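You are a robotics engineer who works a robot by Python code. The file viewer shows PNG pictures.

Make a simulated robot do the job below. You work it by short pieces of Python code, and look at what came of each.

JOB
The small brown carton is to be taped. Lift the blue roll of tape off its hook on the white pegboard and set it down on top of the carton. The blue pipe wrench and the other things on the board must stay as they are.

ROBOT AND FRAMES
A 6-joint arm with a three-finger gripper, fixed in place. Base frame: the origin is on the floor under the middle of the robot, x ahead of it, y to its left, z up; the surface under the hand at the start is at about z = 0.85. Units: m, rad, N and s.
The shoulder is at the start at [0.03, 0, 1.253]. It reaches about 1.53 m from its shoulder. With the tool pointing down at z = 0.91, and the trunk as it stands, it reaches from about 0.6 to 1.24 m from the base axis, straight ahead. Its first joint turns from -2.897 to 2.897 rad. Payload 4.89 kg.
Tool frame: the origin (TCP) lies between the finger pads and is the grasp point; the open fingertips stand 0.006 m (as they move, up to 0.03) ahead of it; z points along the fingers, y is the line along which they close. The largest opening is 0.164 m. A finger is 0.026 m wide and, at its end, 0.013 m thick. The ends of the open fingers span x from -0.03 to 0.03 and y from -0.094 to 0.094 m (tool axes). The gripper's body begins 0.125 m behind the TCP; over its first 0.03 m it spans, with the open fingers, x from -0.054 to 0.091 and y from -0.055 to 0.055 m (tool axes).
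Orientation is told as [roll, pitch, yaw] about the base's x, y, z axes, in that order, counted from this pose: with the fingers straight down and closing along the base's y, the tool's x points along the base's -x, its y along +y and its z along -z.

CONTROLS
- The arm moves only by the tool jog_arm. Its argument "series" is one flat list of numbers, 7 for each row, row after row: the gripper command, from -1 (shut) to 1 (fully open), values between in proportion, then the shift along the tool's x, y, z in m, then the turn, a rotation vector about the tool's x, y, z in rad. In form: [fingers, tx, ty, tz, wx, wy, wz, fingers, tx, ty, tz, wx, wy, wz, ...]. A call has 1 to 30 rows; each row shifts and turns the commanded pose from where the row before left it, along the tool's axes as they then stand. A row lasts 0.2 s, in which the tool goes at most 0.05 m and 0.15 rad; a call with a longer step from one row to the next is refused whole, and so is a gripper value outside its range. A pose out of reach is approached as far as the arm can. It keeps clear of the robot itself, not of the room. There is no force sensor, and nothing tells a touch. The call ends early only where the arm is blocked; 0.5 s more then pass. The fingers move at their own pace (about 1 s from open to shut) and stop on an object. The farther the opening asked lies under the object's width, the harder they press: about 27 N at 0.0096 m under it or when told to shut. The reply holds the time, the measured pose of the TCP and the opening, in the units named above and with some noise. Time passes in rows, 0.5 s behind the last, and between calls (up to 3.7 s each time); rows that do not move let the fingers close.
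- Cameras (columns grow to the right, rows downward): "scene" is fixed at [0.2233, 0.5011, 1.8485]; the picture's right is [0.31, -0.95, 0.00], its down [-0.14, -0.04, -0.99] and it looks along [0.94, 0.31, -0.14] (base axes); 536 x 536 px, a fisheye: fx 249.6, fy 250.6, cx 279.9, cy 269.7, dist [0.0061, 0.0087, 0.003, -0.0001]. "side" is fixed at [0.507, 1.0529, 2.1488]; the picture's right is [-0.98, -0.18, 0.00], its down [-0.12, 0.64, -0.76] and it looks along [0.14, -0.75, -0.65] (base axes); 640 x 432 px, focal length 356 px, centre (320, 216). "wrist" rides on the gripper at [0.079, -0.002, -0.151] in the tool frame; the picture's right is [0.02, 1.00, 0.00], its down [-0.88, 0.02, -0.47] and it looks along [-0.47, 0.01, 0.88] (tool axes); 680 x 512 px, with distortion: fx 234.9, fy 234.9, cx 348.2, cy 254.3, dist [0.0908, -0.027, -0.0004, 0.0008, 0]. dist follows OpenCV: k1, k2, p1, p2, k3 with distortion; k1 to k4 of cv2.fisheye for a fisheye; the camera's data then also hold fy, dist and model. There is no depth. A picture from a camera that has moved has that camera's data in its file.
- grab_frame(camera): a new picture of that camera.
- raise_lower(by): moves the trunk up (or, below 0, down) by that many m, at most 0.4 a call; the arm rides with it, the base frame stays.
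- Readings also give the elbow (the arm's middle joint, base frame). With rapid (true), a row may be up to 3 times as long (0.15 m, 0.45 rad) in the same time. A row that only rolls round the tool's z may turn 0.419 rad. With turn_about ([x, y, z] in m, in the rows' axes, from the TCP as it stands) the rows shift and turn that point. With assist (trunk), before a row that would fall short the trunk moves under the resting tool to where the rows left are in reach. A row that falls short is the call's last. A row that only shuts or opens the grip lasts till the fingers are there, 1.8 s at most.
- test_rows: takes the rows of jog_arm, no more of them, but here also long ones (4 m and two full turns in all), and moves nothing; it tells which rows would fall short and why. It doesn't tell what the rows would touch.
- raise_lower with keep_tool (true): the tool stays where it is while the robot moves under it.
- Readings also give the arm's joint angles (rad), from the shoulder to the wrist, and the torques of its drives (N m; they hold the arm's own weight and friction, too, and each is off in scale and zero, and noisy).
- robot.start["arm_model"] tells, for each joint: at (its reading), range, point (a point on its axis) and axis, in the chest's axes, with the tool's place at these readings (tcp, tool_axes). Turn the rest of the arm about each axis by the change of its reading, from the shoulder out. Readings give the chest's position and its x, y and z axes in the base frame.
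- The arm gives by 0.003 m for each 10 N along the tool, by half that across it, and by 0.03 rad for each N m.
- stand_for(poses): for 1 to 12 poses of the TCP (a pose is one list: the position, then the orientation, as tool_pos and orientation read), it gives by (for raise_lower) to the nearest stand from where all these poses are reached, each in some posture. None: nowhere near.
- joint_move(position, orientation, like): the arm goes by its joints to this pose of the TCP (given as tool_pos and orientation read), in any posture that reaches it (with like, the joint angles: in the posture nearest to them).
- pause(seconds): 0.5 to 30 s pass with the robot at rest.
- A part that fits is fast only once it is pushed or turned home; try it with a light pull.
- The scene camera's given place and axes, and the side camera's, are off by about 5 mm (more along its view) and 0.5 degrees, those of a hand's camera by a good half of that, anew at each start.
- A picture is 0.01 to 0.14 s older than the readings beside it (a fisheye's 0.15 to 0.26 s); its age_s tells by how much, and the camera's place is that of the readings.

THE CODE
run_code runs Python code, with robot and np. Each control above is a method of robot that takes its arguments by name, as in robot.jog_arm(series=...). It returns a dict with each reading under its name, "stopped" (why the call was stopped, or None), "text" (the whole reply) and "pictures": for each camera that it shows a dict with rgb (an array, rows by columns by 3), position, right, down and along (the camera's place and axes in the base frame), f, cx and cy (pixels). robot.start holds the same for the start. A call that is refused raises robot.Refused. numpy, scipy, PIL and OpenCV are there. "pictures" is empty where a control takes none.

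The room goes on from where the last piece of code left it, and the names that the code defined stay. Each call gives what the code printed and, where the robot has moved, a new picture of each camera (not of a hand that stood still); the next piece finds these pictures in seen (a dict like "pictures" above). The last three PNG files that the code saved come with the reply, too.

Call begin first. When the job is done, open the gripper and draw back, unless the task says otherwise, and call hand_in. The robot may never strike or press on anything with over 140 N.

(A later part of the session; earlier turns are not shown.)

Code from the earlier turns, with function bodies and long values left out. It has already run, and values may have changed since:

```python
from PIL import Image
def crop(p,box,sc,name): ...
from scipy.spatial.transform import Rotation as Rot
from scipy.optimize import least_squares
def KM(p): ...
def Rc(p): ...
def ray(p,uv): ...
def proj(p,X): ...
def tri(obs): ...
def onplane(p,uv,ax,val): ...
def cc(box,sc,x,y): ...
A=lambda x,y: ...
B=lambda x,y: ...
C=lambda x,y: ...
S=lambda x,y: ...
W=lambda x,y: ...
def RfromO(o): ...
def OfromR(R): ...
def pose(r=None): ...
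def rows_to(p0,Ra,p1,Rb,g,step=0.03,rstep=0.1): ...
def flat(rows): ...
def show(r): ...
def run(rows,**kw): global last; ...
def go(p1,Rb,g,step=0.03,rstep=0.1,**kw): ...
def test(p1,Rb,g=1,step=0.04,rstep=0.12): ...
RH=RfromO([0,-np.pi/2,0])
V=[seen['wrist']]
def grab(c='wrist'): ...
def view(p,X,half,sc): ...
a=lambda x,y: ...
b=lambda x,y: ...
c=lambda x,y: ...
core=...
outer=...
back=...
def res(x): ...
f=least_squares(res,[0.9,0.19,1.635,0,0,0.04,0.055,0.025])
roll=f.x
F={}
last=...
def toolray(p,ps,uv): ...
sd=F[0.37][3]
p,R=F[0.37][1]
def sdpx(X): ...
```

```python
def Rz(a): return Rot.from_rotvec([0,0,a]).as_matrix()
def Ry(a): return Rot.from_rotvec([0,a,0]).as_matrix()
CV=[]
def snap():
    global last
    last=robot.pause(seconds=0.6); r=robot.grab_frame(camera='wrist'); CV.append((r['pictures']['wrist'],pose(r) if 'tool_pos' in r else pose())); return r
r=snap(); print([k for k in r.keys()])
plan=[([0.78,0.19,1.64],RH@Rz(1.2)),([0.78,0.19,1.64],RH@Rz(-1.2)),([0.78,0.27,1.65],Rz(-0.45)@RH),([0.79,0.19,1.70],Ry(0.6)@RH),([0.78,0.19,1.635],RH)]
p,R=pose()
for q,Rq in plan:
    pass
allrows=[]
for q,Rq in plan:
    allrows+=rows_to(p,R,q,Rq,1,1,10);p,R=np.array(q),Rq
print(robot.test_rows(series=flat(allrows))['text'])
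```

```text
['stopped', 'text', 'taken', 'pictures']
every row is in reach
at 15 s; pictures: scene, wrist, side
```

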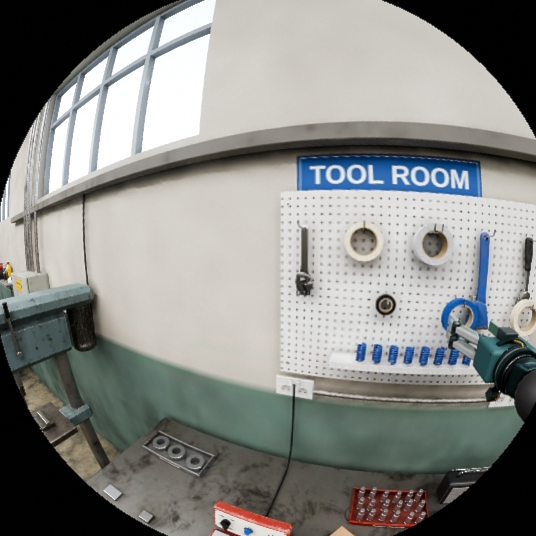

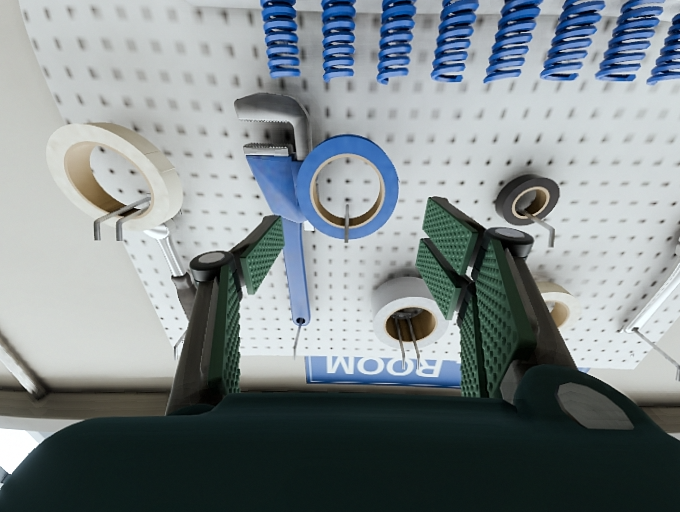

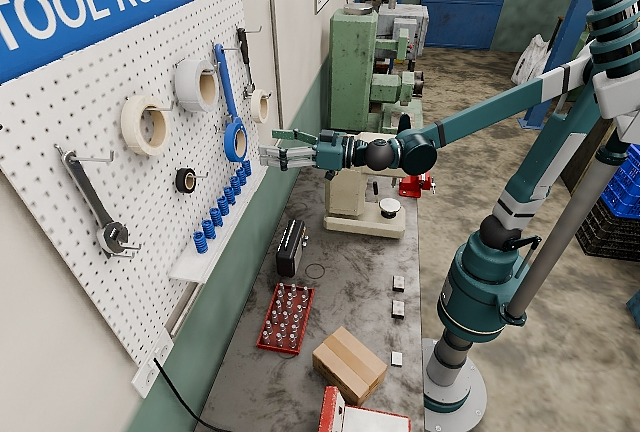

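```python
for q,Rq in plan:
    go(q,Rq,1,rstep=0.12); snap()
ims=[];BX=[]
for p,_ in CV[1:5]:
    im,bx=view(p,[0.91,0.18,1.63],80,4);ims.append(im);BX.append(bx)
M=Image.new('RGB',(1280,1280))
for i,im in enumerate(ims): M.paste(im,((i%2)*640,(i//2)*640))
M.save('a.png');print(BX)
```

```text
{'stopped': None, 'time_s': 17.6, 'tool_pos': [0.7799, 0.19, 1.6406], 'orientation': [1.569, -0.365, -1.571], 'width': 0.1641, 'joint angles': [-0.398, -0.206, 0.0, 1.93, -1.567, 0.396, 2.775], 'joint torques': [-0.02, -18.23, -0.98, -26.62, -1.53, 0.18, 0.09], 'elbow': [-0.0835, -0.0488, 1.835], 'trunk travel left (down, up)': [-0.3, 0.09]}
{'stopped': None, 'time_s': 22.8, 'tool_pos': [0.7809, 0.1903, 1.6402], 'orientation': [-1.575, -0.367, 1.578], 'width': 0.1641, 'joint angles': [-0.394, -0.204, 0.0, 1.932, -1.578, 0.389, 0.375], 'joint torques': [-0.15, -17.62, -0.42, -27.58, -1.46, 0.32, -0.23], 'elbow': [-0.0811, -0.0438, 1.8346], 'trunk travel left (down, up)': [-0.3, 0.09]}
{'stopped': None, 'time_s': 26.0, 'tool_pos': [0.7791, 0.2701, 1.651], 'orientation': [0.901, -1.569, -1.354], 'width': 0.1641, 'joint angles': [-0.693, 0.024, 0.0, 1.934, -1.569, 1.147, 1.573], 'joint torques': [1.32, -28.87, -0.1, -25.67, -2.85, 0.27, -0.07], 'elbow': [0.0408, 0.0086, 1.846], 'trunk travel left (down, up)': [-0.3, 0.09]}
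{'stopped': None, 'time_s': 28.4, 'tool_pos': [0.7908, 0.1873, 1.698], 'orientation': [0.007, -0.967, -0.005], 'width': 0.1641, 'joint angles': [-0.346, -0.166, 0.0, 1.515, -0.452, 0.682, 0.565], 'joint torques': [0.93, -21.65, -1.29, -28.28, -0.52, -1.88, -0.32], 'elbow': [-0.0643, -0.0314, 1.8381], 'trunk travel left (down, up)': [-0.3, 0.09]}
{'stopped': None, 'time_s': 30.5, 'tool_pos': [0.7807, 0.1907, 1.634], 'orientation': [-3.077, -1.566, 3.08], 'width': 0.1641, 'joint angles': [-0.396, -0.199, 0.0, 1.948, -1.587, 0.393, 1.585], 'joint torques': [0.23, -17.02, -0.01, -28.06, -1.14, 0.32, -0.17], 'elbow': [-0.0793, -0.0442, 1.8355], 'trunk travel left (down, up)': [-0.3, 0.09]}
[(257, 127, 417, 287), (272, 108, 432, 268), (248, 97, 408, 257), (261, 128, 421, 288)]
at 31 s; pictures: scene, wrist, side, a.png
```

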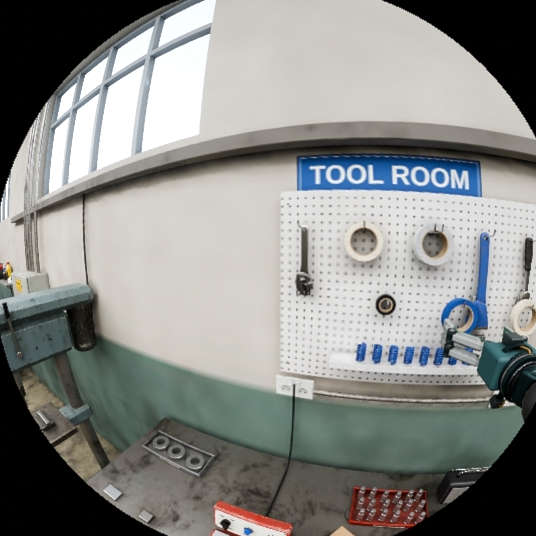

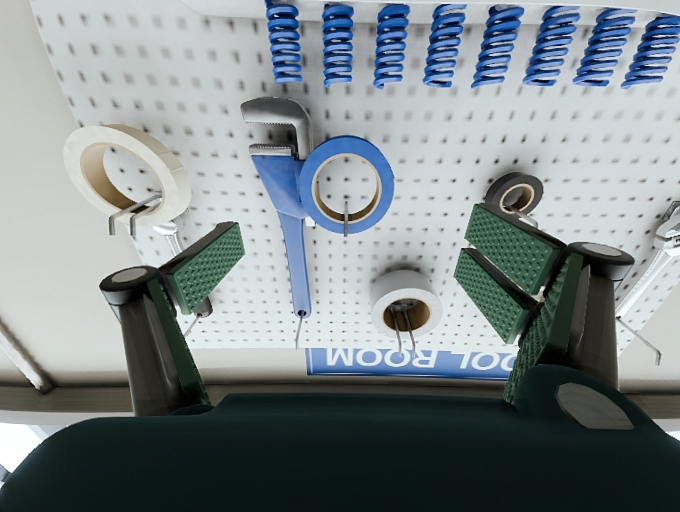

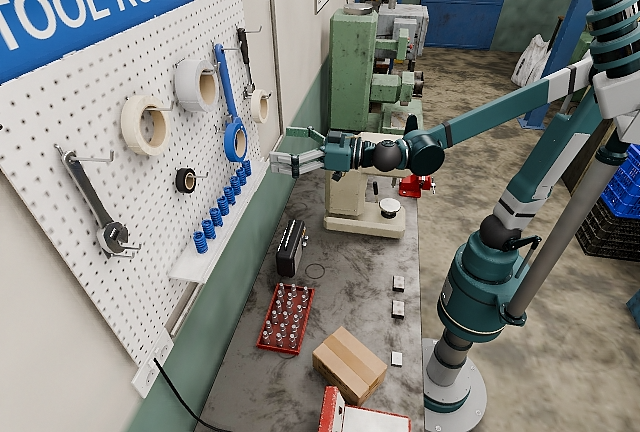

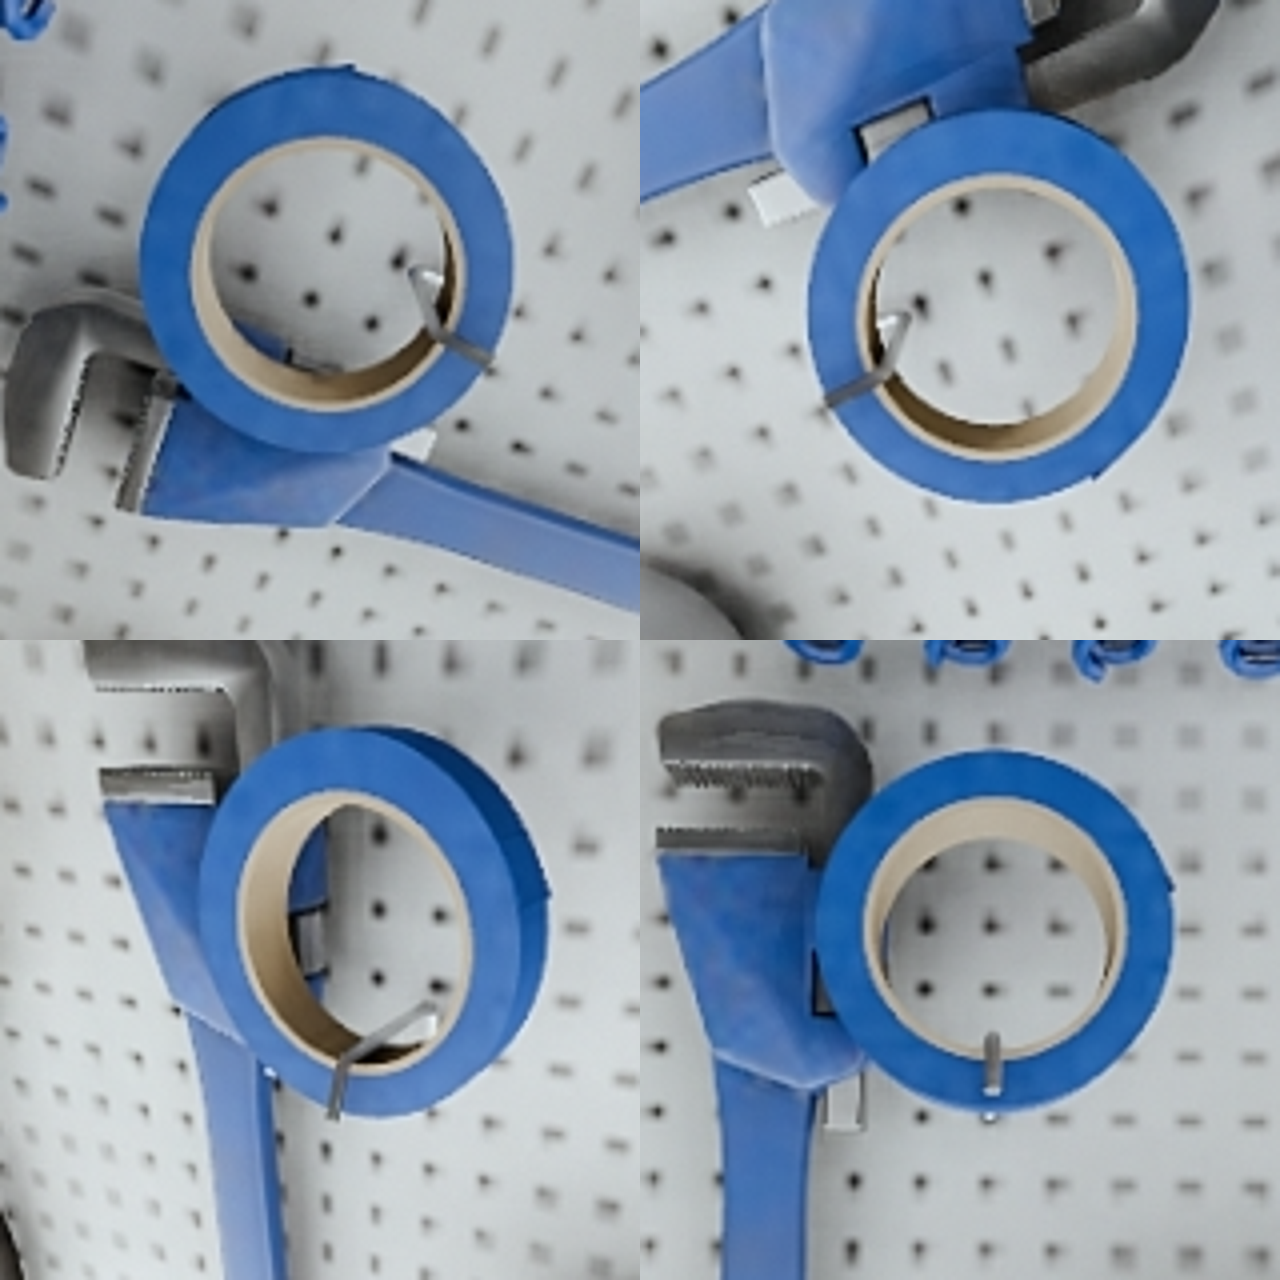

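```python
def m(i,x,y): return (CV[i+1][0],cc(BX[i][:2],4,x-(i%2)*640,y-(i//2)*640))
pts={'tip':[a(526,664),b(483,653),c(497,623),m(0,491,362),m(1,826,403),m(2,333,1116),m(3,992,1090),C(398,578)],
 'hole':[a(647,484),b(372,463),c(502,408),m(0,400,260),m(1,920,303),m(2,437,986),m(3,990,989)],
 'hole2':[a(623,367),b(394,348),c(502,317),m(0,335,235),m(1,985,279),m(2,440,915),m(3,991,926)],
 'jaw':[a(143,130),b(180,147),c(208,190),m(0,172,400),m(2,215,803),m(3,806,853)],
 'jawout':[m(0,141,513),m(2,104,801),m(3,658,855)],
 'tab':[a(806,283),b(879,256),c(763,320),m(0,353,66),m(1,1096,479),m(2,550,894),m(3,1174,888)]}
def fix(p,x):
    q=dict(p);R=Rc(p);q['position']=np.array(p['position'])+R@x[:3];R2=R@Rot.from_rotvec(x[3:6]).as_matrix()
    q['right'],q['down'],q['along']=R2.T;return q
names=list(pts)
X0=np.concatenate([np.zeros(6)]+[tri(pts[n])[0] for n in names])
p1,ps1,w1=F[1][:3]
ftip=[((.013,-w1/2,.006),(296,159)),((-.013,-w1/2,.006),(316,250)),((.030,w1/2,.006),(1005,104)),((-.030,w1/2,.006),(942,320))]
def res2(x,wf=0.5):
    out=list(x[:3]/0.003*.5)+list(x[3:6]/0.005*.5)
    for i,n in enumerate(names):
        for p,uv in pts[n]: out+=list(proj(fix(p,x),x[6+3*i:9+3*i])[0]-uv)
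    for t,uv in ftip: out+=list(wf*(proj(fix(p1,x),ps1[0]+ps1[1]@t)[0]-cc((140,170),3,*uv)))
    return np.array(out)
for wf in [0,0.5]:
    f=least_squares(res2,X0,args=(wf,));print(wf,f.x[:6].round(4),f.fun.std(),f.fun[-8:].round(1))
    for i,n in enumerate(names):print(' ',n,f.x[6+3*i:9+3*i].round(4))
cal=f.x[:6]
core0,outer0,back0=core,outer,back
core,outer,back=[[(fix(p,cal),uv) for p,uv in L] for L in (core0,outer0,back0)]
f=least_squares(res,[0.9,0.19,1.635,0,0,0.04,0.055,0.025]);print(f.x.round(4),np.abs(f.fun).max(),f.fun.std());roll=f.x
for g,P in [(1,[(-1,296,159),(-1,316,250),(1,1005,104),(1,942,320)]),(0.37,[(-1,424,139),(-1,434,228),(1,868,83),(1,826,287)])]:
    p,ps,w=F[g][:3]
    for sgn,x,y in P:
        o,d=toolray(fix(p,cal),ps,cc((140,170),3,x,y));print(g,(o+d*(sgn*w/2-o[1])/d[1]).round(4))
```

```text
0 [-0.0025  0.0067 -0.009  -0.0054 -0.0031 -0.0008] 2.2169793407349396 [ 0. -0.  0. -0. -0. -0. -0. -0.]
  tip [0.8906 0.1869 1.6805]
  hole [0.9646 0.1869 1.649 ]
  hole2 [0.965  0.1865 1.6246]
  jaw [0.9274 0.1203 1.5925]
  jawout [0.9347 0.0684 1.594 ]
  tab [0.9071 0.2461 1.6114]
0.5 [-0.0054  0.0025 -0.0073 -0.0147  0.0042  0.0028] 2.322237240143461 [ 1.  -1.1  1.1 -0.7 -3.4 -1.2 -2.9 -1.8]
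  tip [0.8923 0.1863 1.6797]
  hole [0.9666 0.1868 1.649 ]
  hole2 [0.9671 0.1864 1.6247]
  jaw [0.9309 0.12   1.5923]
  jawout [0.9343 0.07   1.594 ]
  tab [0.9089 0.2455 1.611 ]
[ 0.9031  0.1863  1.6258  0.0035 -0.0306  0.0412  0.0563  0.0246] 0.0023008663055496745 0.0007363597929040998
1 [ 0.0128 -0.0818  0.0021]
1 [-0.012  -0.0818  0.0019]
1 [ 0.0311  0.0818 -0.0032]
1 [-0.0267  0.0818 -0.0039]
0.37 [ 0.0122 -0.0558  0.0201]
0.37 [-0.0137 -0.0558  0.0189]
0.37 [0.0318 0.0558 0.011 ]
0.37 [-0.0271  0.0558  0.0123]
at 31 s; pictures: none, as the robot has not moved
```

```python
f=least_squares(res2,X0,args=(0.5,),loss='soft_l1',f_scale=0.5);print(f.x[:6].round(4))
for i,n in enumerate(names):
    print(n,f.x[6+3*i:9+3*i].round(4),[tuple((proj(fix(p,f.x),f.x[6+3*i:9+3*i])[0]-uv).round(1).tolist()) for p,uv in pts[n]])
print(f.fun[-8:].round(1))
```

```text
[-0.004   0.0016 -0.0039 -0.0115  0.0015  0.0015]
tip [0.8936 0.1868 1.6787] [(0.2, 0.4), (-0.1, -0.1), (-0.2, -0.7), (-0.2, 0.5), (0.7, -0.1), (-0.3, 0.5), (0.4, 0.5), (0.5, -0.4)]
hole [0.9771 0.1866 1.6516] [(-0.5, 0.2), (0.1, 0.3), (-0.1, -0.5), (-0.2, 0.2), (0.2, 0.3), (0.2, -0.3), (0.3, 16.7)]
hole2 [0.977  0.1862 1.6266] [(-0.2, -0.2), (0.3, 0.3), (0.0, -0.6), (0.4, 0.2), (0.1, -0.2), (-0.1, -0.2), (0.1, 16.6)]
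jaw [0.9333 0.1205 1.5922] [(0.0, -0.4), (0.2, 0.2), (0.5, -0.7), (0.7, 0.4), (-0.3, -0.1), (-0.6, 1.0)]
jawout [0.9339 0.0719 1.5936] [(0.1, 0.1), (-0.6, -0.6), (0.6, 0.6)]
tab [0.91  0.245 1.611] [(-1.9, -1.0), (-0.8, -0.0), (1.6, -1.9), (0.6, -0.5), (0.2, 0.2), (-3.4, 2.6), (1.1, 1.1)]
[-0.6 -0.5 -0.4  0.2 -2.7 -0.6 -2.5 -0.6]
at 31 s; pictures: none, as the robot has not moved
```

```python
pts['hole']=pts['hole'][:-1];pts['hole2'][-1]=m(3,990,989);pts.pop('tab',None)
pts['root']=[a(638,515),b(378,492),c(503,436),m(0,415,272),m(1,903,317),m(2,430,1008)]
pts['bend']=[a(526,562),b(487,548),m(0,443,338),m(1,885,374),m(2,345,1060)]
pts['neck']=[a(335,585),b(140,578),c(265,523),m(0,392,460),m(2,238,1042),m(3,805,1088)]
names=list(pts);X0=np.concatenate([np.zeros(6)]+[tri(pts[n])[0] for n in names])
for wf in [0,1]:
    f=least_squares(res2,X0,args=(wf,),loss='soft_l1',f_scale=0.7);print(wf,f.x[:6].round(4),f.fun.std(),f.fun[-8:].round(1))
    for i,n in enumerate(names):print(' ',n,f.x[6+3*i:9+3*i].round(4))
cal=f.x[:6]
core,outer,back=[[(fix(p,cal),uv) for p,uv in L] for L in (core0,outer0,back0)]
f=least_squares(res,[0.9,0.19,1.635,0,0,0.04,0.055,0.025]);print(f.x.round(4),np.abs(f.fun).max(),f.fun.std());roll=f.x
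for g,P in [(1,[(-1,296,159),(-1,316,250),(1,1005,104),(1,942,320)]),(0.37,[(-1,424,139),(-1,434,228),(1,868,83),(1,826,287)])]:
    p,ps,w=F[g][:3]
    for sgn,x,y in P:
        o,d=toolray(fix(p,cal),ps,cc((140,170),3,x,y));print(g,(o+d*(sgn*w/2-o[1])/d[1]).round(4))
```

```text
0 [-0.002   0.0049 -0.0039 -0.0035 -0.0033 -0.0002] 0.5474140362298193 [-0. -0. -0. -0. -0. -0. -0. -0.]
  tip [0.8924 0.1872 1.6793]
  hole [0.9765 0.1868 1.6518]
  hole2 [0.976  0.1863 1.6266]
  jaw [0.9311 0.1209 1.5926]
  jawout [0.9339 0.0714 1.5938]
  root [0.968  0.187  1.6579]
  bend [0.9017 0.1872 1.6616]
  neck [0.9384 0.1249 1.6733]
1 [-0.0058  0.0014 -0.0033 -0.0117  0.0062  0.0032] 0.8383580079033081 [-0.4 -0.6  0.   0.8 -3.8 -1.2 -3.7 -1.1]
  tip [0.8937 0.1864 1.6786]
  hole [0.9779 0.1866 1.6518]
  hole2 [0.9774 0.1862 1.6267]
  jaw [0.9343 0.1203 1.5923]
  jawout [0.9339 0.0722 1.5936]
  root [0.9693 0.1869 1.6579]
  bend [0.903  0.1865 1.6614]
  neck [0.9403 0.1243 1.6731]
[ 0.9071  0.1864  1.6259  0.0069 -0.0342  0.0412  0.0563  0.0247] 0.002329544779469561 0.0007357180805737774
1 [ 0.0124 -0.0818  0.0063]
1 [-0.0124 -0.0818  0.0062]
1 [0.0307 0.0818 0.0009]
1 [-0.0272  0.0818  0.0003]
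0.37 [ 0.0118 -0.0558  0.0243]
0.37 [-0.0141 -0.0558  0.0232]
0.37 [0.0314 0.0558 0.0152]
0.37 [-0.0275  0.0558  0.0166]
at 31 s; pictures: none, as the robot has not moved
```

```python
go([0.85,0.1865,1.626],RH,0.72,step=0.02)
last=robot.pause(seconds=0.5)
go([0.875,0.1865,1.626],RH,0.72,step=0.01)
last=robot.pause(seconds=0.5);show(last)
w=grab();sd=grab('side')
crop(w,(200,110,500,330),4,'a.png');crop(sd,(200,100,320,200),8,'b.png')
```

```text
{'stopped': None, 'time_s': 32.3, 'tool_pos': [0.8489, 0.1886, 1.6262], 'orientation': [-1.725, -1.567, 1.727], 'width': 0.1405, 'joint angles': [-0.344, -0.079, 0.0, 1.981, -1.571, 0.339, 1.567], 'joint torques': [0.22, -21.96, 0.03, -26.87, -1.4, 0.25, 0.07], 'elbow': [-0.0167, -0.0143, 1.8456], 'trunk travel left (down, up)': [-0.3, 0.09]}
{'stopped': None, 'time_s': 33.8, 'tool_pos': [0.8739, 0.1852, 1.6253], 'orientation': [0.749, -1.568, -0.754], 'width': 0.1405, 'joint angles': [-0.328, -0.04, 0.0, 1.981, -1.56, 0.33, 1.564], 'joint torques': [0.78, -25.82, -1.04, -26.85, -1.21, 0.2, -0.17], 'elbow': [0.007, -0.0093, 1.8463], 'trunk travel left (down, up)': [-0.3, 0.09]}
{'stopped': None, 'time_s': 34.3, 'tool_pos': [0.8739, 0.1851, 1.6253], 'orientation': [0.738, -1.566, -0.739], 'width': 0.1405, 'joint angles': [-0.328, -0.04, 0.0, 1.981, -1.56, 0.33, 1.564], 'joint torques': [0.21, -26.14, -0.96, -27.27, -1.05, 0.18, -0.19], 'elbow': [0.007, -0.0093, 1.8463], 'trunk travel left (down, up)': [-0.3, 0.09]}
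at 34 s; pictures: scene, wrist, side, a.png, b.png
```

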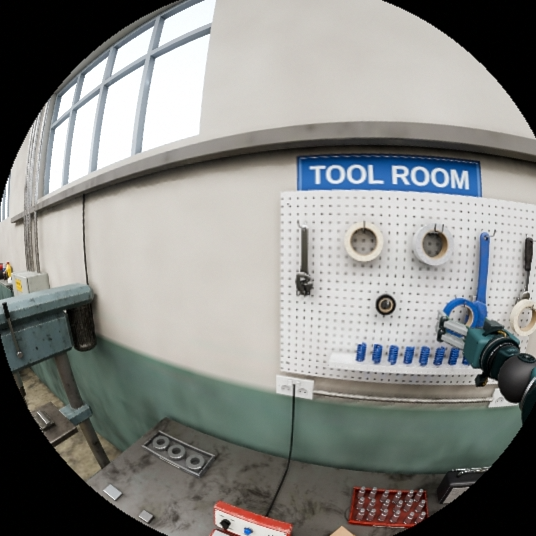

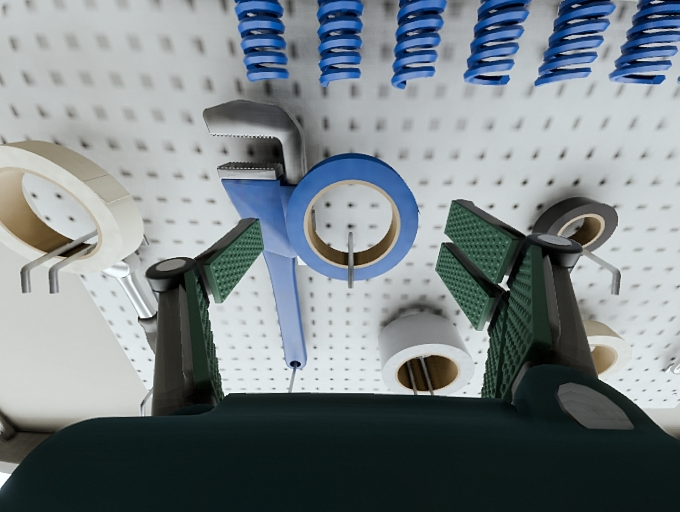

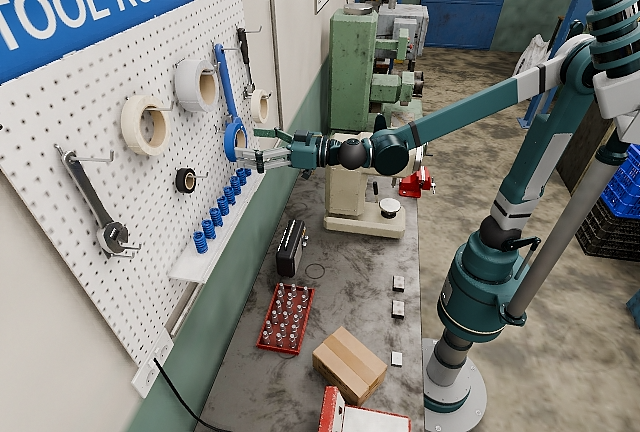

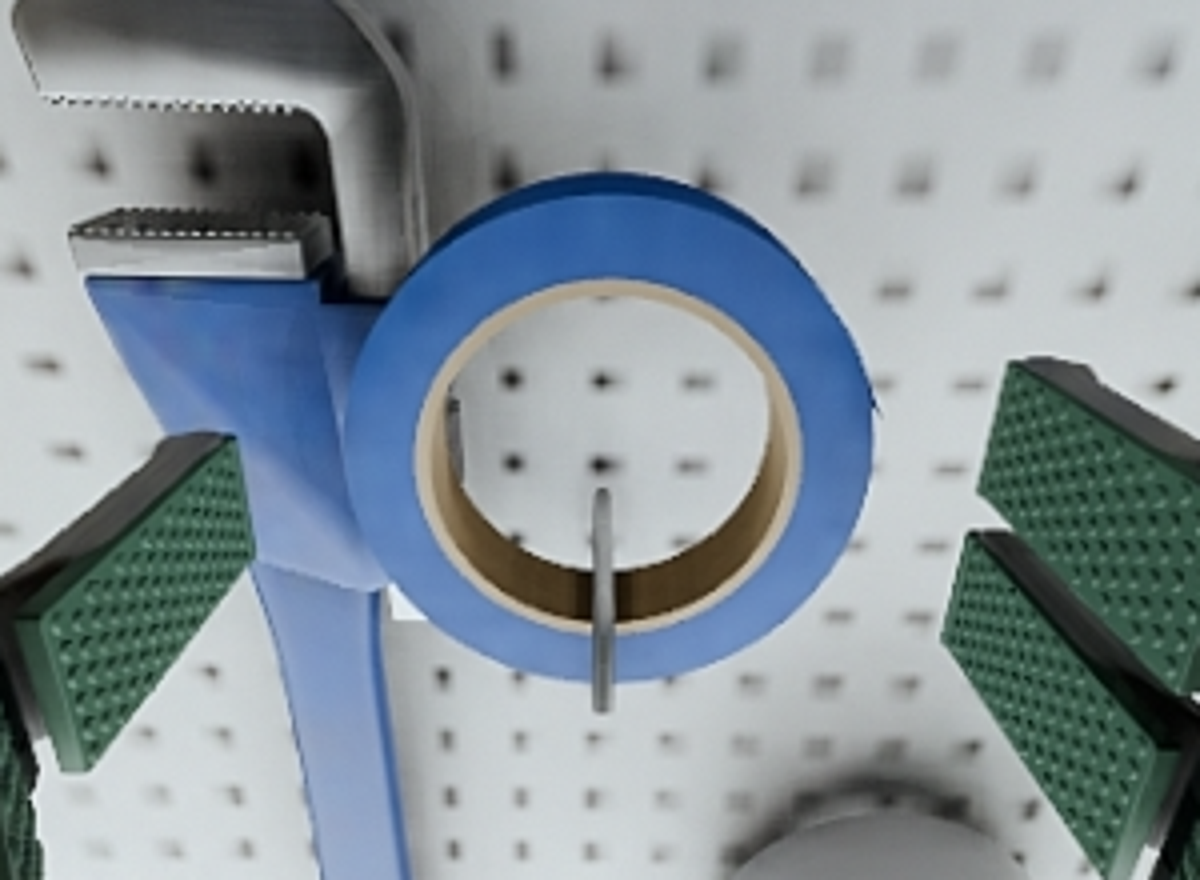

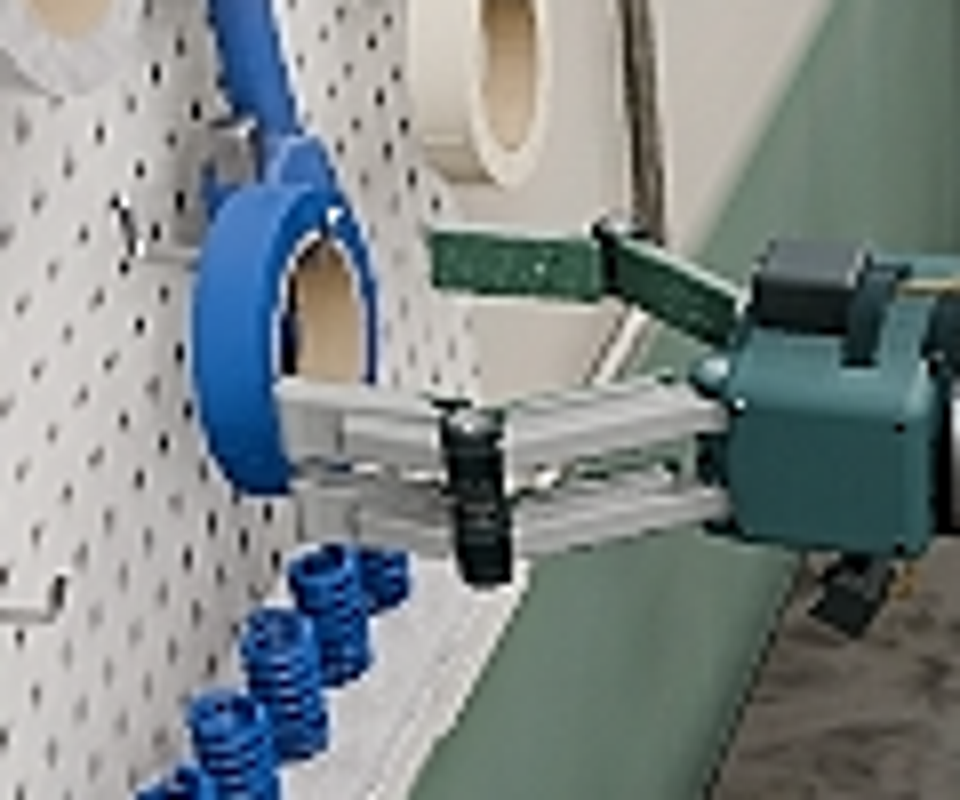

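```python
go([0.9005,0.186,1.626],RH,0.72,step=0.007)
last=robot.pause(seconds=0.5);show(last)
w=grab();sd=grab('side')
crop(w,(200,110,500,330),4,'a.png');crop(sd,(200,100,320,200),8,'b.png')
```

```text
{'stopped': None, 'time_s': 35.3, 'tool_pos': [0.8999, 0.1862, 1.6283], 'orientation': [0.707, -1.566, -0.708], 'width': 0.1405, 'joint angles': [-0.314, 0.002, 0.0, 1.977, -1.56, 0.316, 1.564], 'joint torques': [0.37, -28.93, 0.03, -26.94, -1.14, 0.1, -0.01], 'elbow': [0.0324, -0.0005, 1.8457], 'trunk travel left (down, up)': [-0.3, 0.09]}
{'stopped': None, 'time_s': 35.8, 'tool_pos': [0.8996, 0.1862, 1.6284], 'orientation': [0.73, -1.568, -0.732], 'width': 0.1405, 'joint angles': [-0.314, 0.0, 0.0, 1.977, -1.56, 0.316, 1.564], 'joint torques': [0.1, -28.61, -0.86, -26.99, -1.02, 0.27, -0.07], 'elbow': [0.0298, 0.0017, 1.848], 'trunk travel left (down, up)': [-0.3, 0.09]}
at 36 s; pictures: scene, wrist, side, a.png, b.png
```

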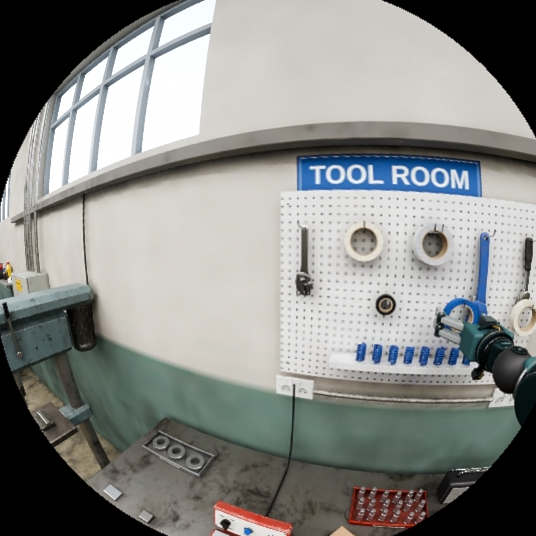

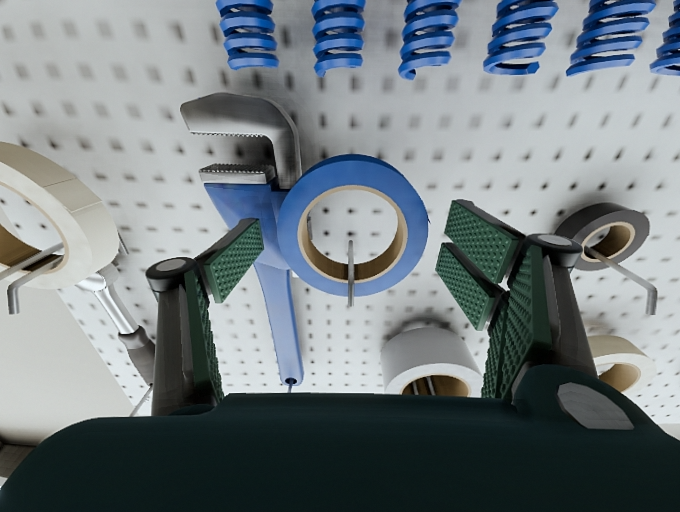

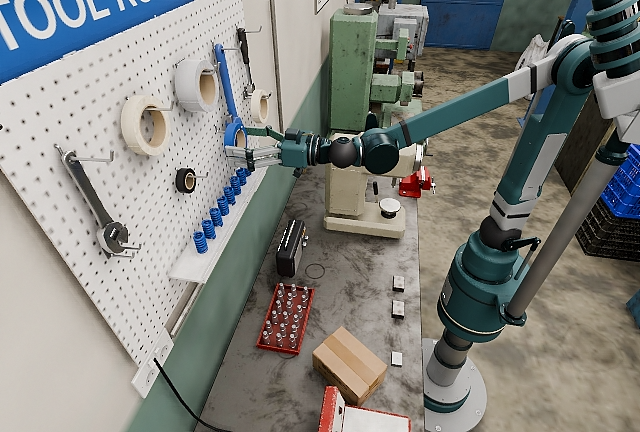

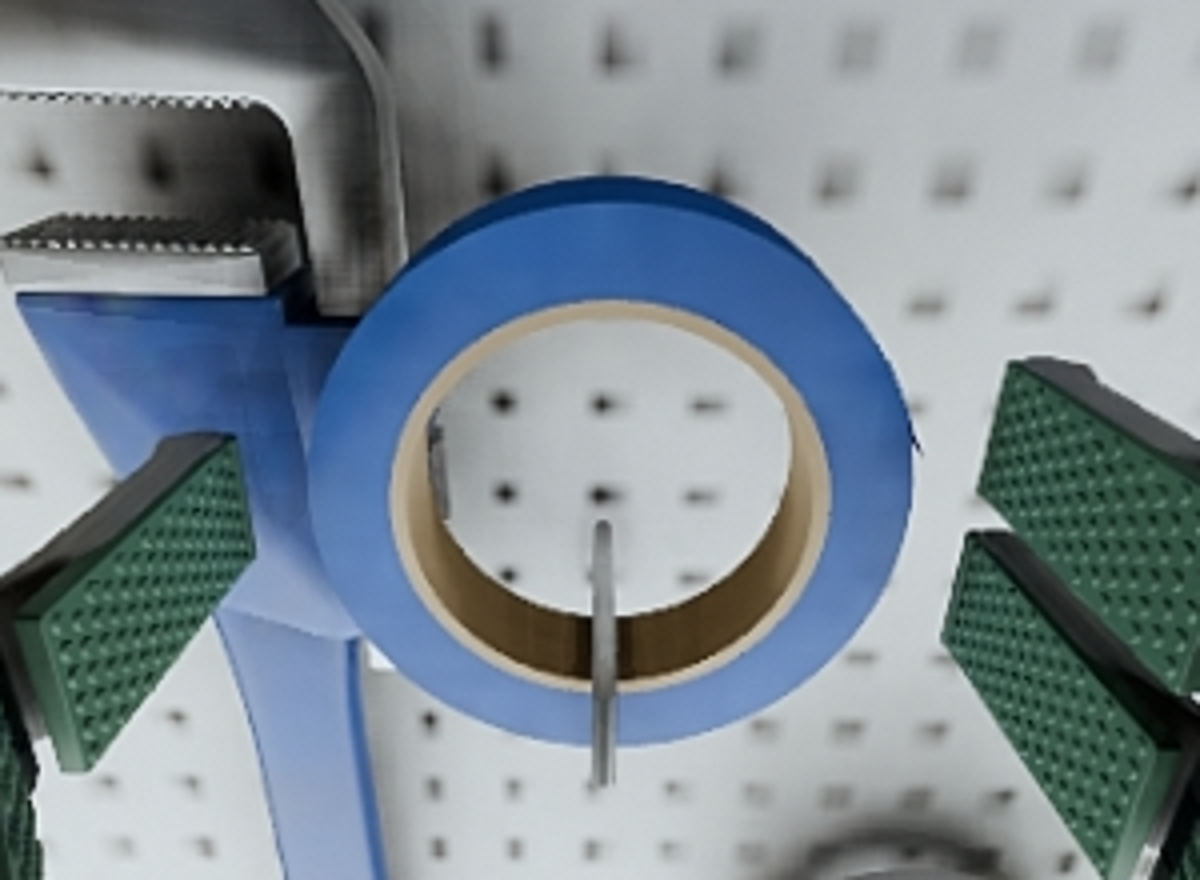

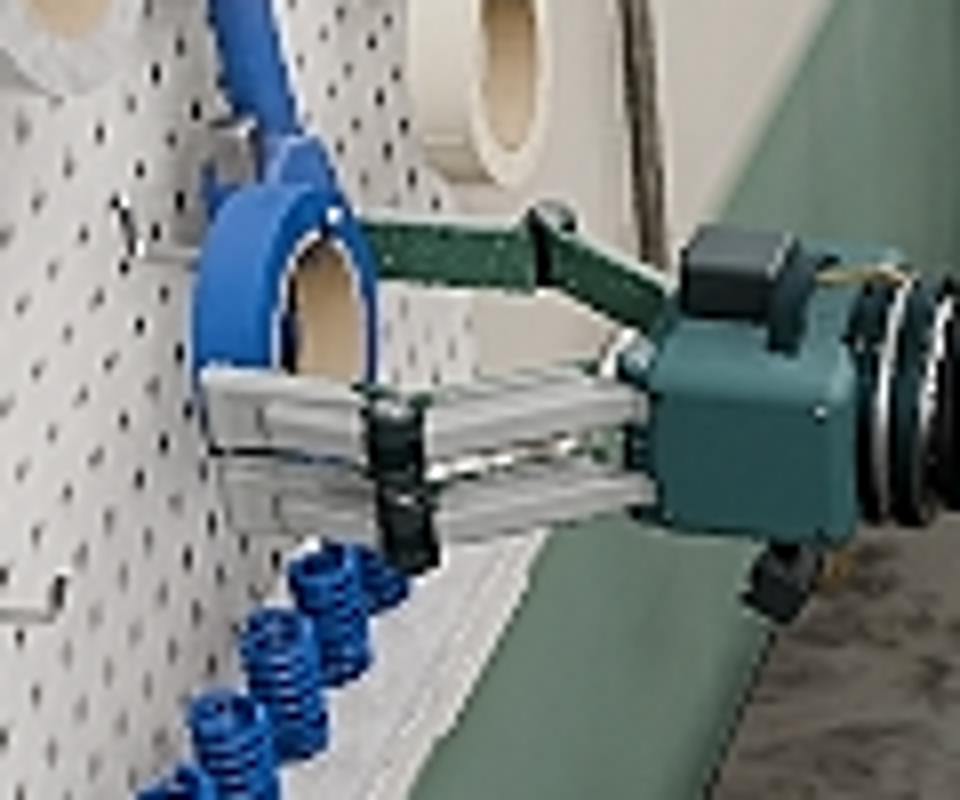

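```python
gw=lambda w:2*w/0.164-1
run([[gw(0.13),0,0,0,0,0,0],[gw(0.121),0,0,0,0,0,0]]); last=robot.pause(seconds=0.5)
crop(grab(),(200,110,500,330),4,'a.png')
run([[gw(0.112),0,0,0,0,0,0],[gw(0.104),0,0,0,0,0,0],[gw(0.098),0,0,0,0,0,0]]); last=robot.pause(seconds=0.7);show(last)
G=gw(0.098)
w=grab();sd=grab('side');Wg=(w,pose())
crop(w,(200,110,500,330),4,'b.png');crop(sd,(200,100,320,200),8,'c.png')
```

```text
{'stopped': None, 'time_s': 37.0, 'tool_pos': [0.8996, 0.1863, 1.6284], 'orientation': [-1.524, -1.565, 1.522], 'width': 0.121, 'joint angles': [-0.314, 0.002, 0.0, 1.979, -1.569, 0.316, 1.564], 'joint torques': [0.4, -28.16, -1.03, -28.43, -1.14, 0.29, -0.18], 'elbow': [0.0323, 0.0006, 1.8453], 'trunk travel left (down, up)': [-0.3, 0.09]}
{'stopped': None, 'time_s': 38.7, 'tool_pos': [0.8996, 0.1863, 1.6283], 'orientation': [-1.498, -1.564, 1.496], 'width': 0.1083, 'joint angles': [-0.314, 0.002, 0.0, 1.979, -1.569, 0.316, 1.564], 'joint torques': [0.48, -29.12, -0.86, -27.62, -1.37, 0.48, -0.05], 'elbow': [0.0323, 0.0006, 1.8453], 'trunk travel left (down, up)': [-0.3, 0.09]}
{'stopped': None, 'time_s': 39.4, 'tool_pos': [0.8996, 0.1863, 1.6283], 'orientation': [-1.498, -1.565, 1.498], 'width': 0.1083, 'joint angles': [-0.314, 0.002, 0.0, 1.979, -1.569, 0.316, 1.564], 'joint torques': [0.08, -28.62, -0.53, -26.4, -1.15, 0.25, -0.12], 'elbow': [0.0323, 0.0006, 1.8453], 'trunk travel left (down, up)': [-0.3, 0.09]}
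at 39 s; pictures: scene, wrist, side, a.png, b.png, c.png
```

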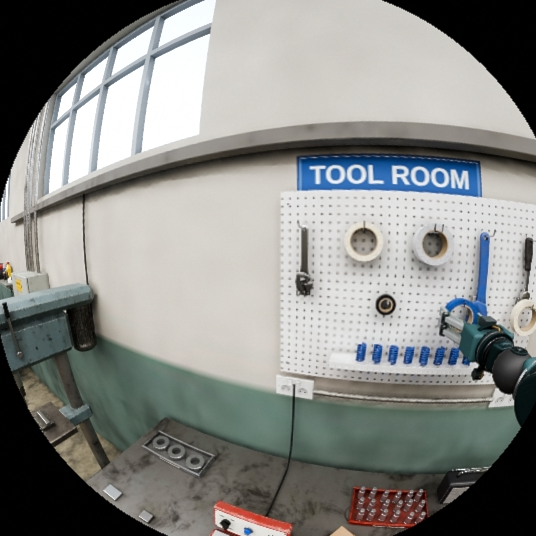

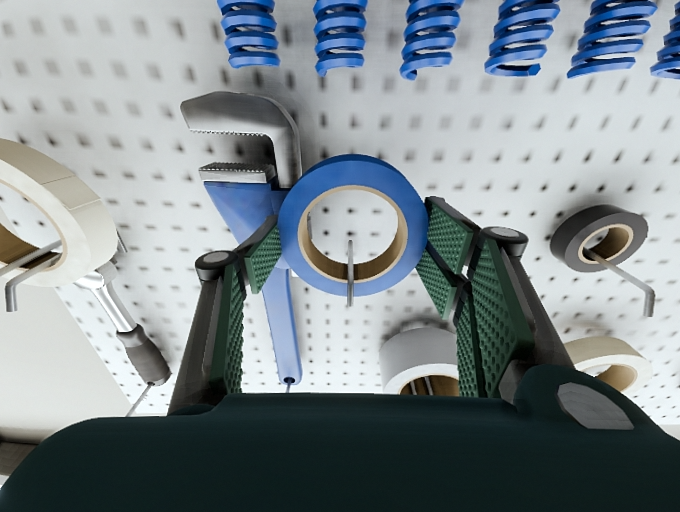

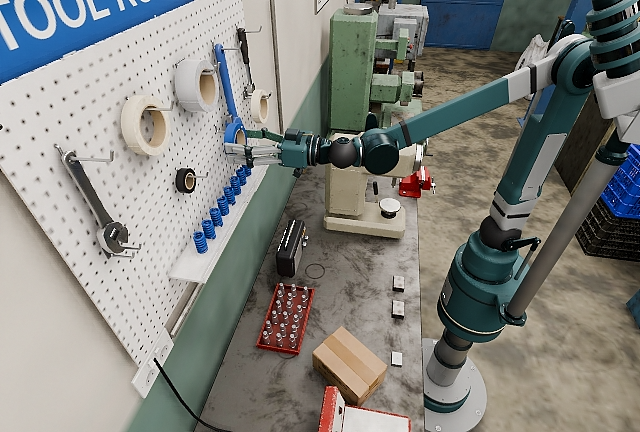

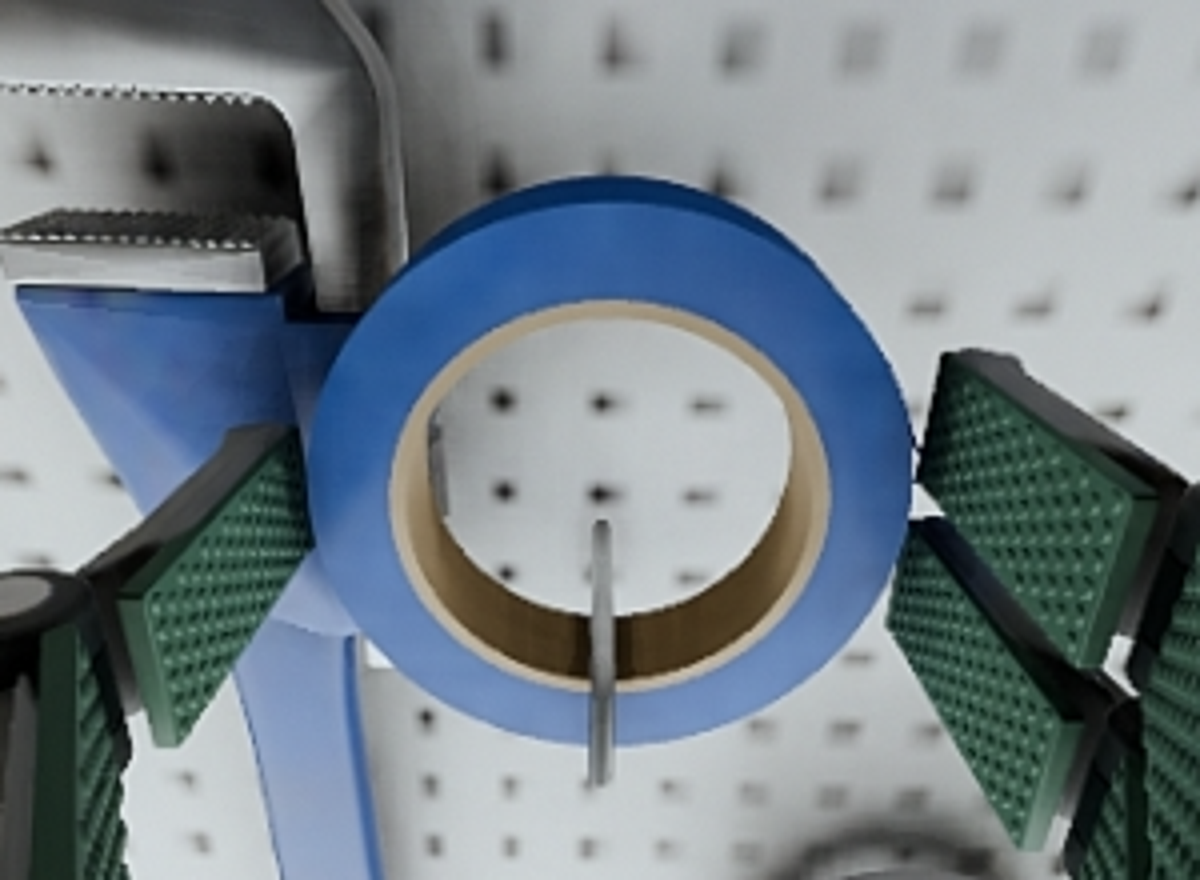

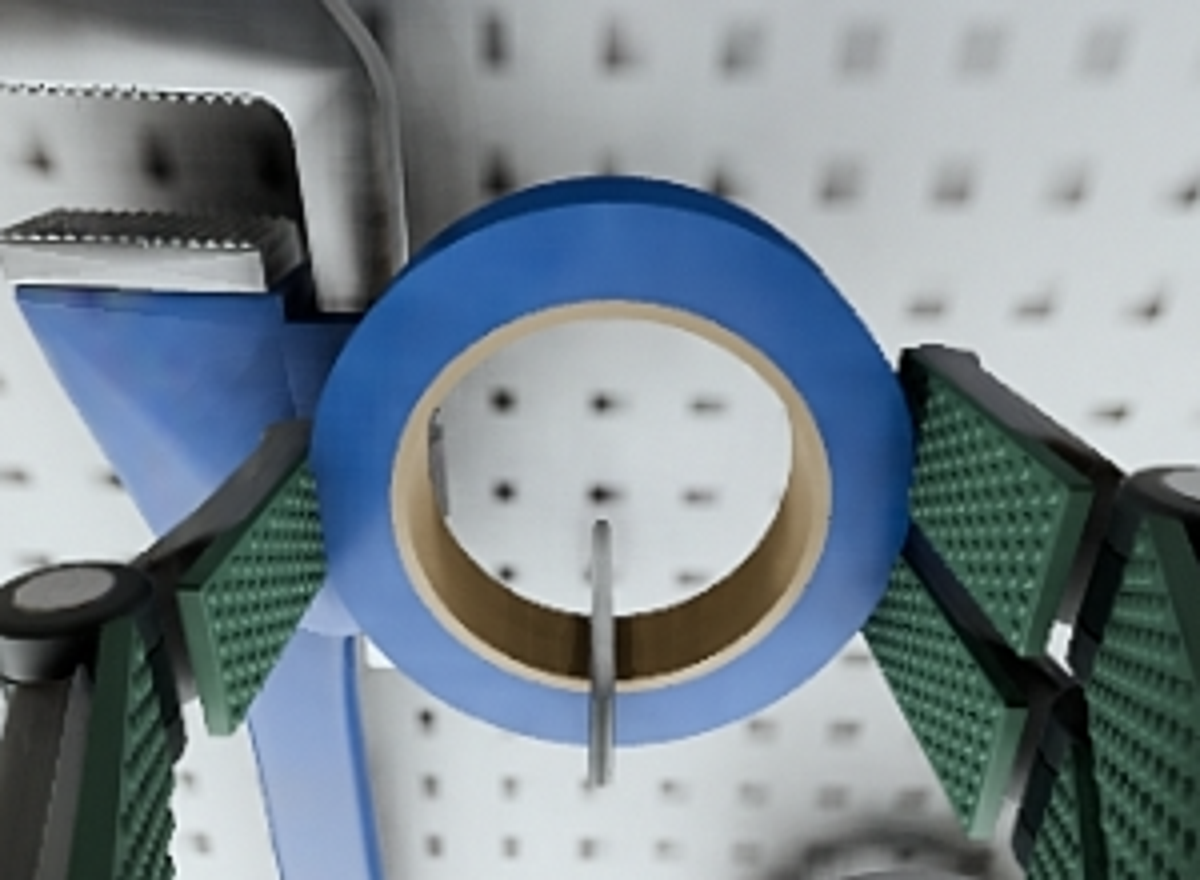

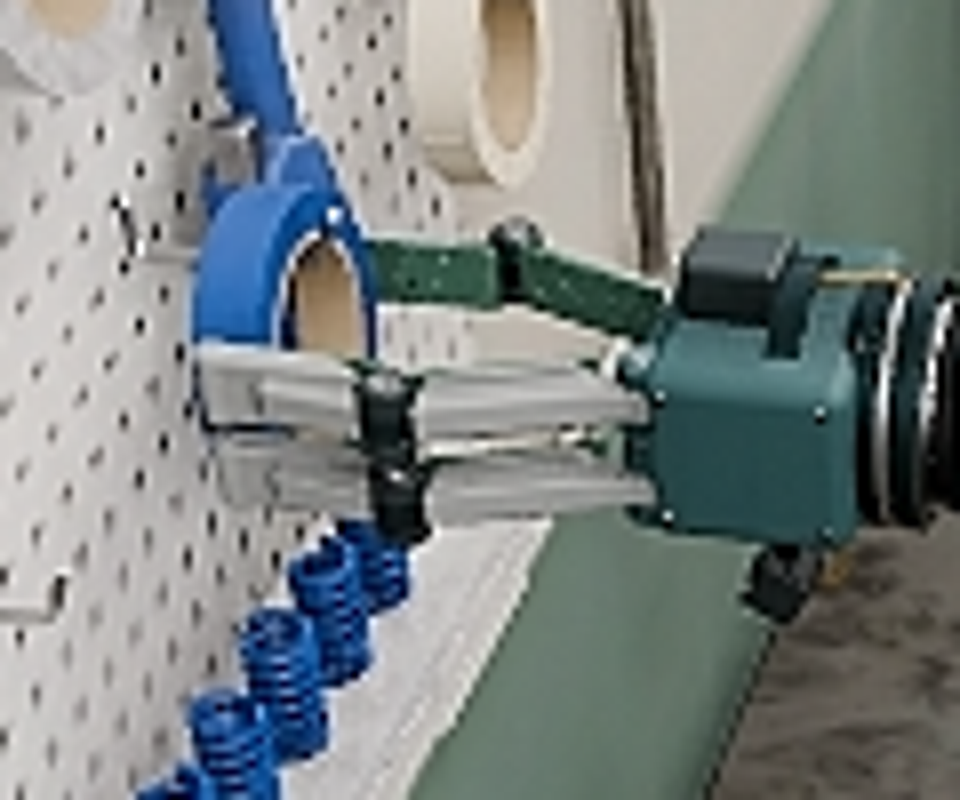

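```python
run([[G,-0.004,0,0,0,0,0],[G,-0.006,0,-0.001,0,0,0],[G,-0.01,0,-0.001,0,0,0],[G,-0.01,0,-0.001,0,0,0],[G,-0.01,0,0,0,0,0]])
last=robot.pause(seconds=0.5)
w=grab();sd=grab('side')
crop(w,(200,110,500,330),4,'b.png');crop(sd,(200,90,320,190),8,'c.png')
```

```text
{'stopped': None, 'time_s': 40.9, 'tool_pos': [0.8982, 0.1858, 1.6684], 'orientation': [-2.659, -1.567, 2.659], 'width': 0.1083, 'joint angles': [-0.314, -0.03, 0.0, 1.901, -1.581, 0.316, 1.58], 'joint torques': [-0.51, -27.13, -0.34, -29.48, -0.48, 0.4, -0.6], 'elbow': [0.0134, -0.0093, 1.8456], 'trunk travel left (down, up)': [-0.3, 0.09]}
at 41 s; pictures: scene, wrist, side, b.png, c.png
```

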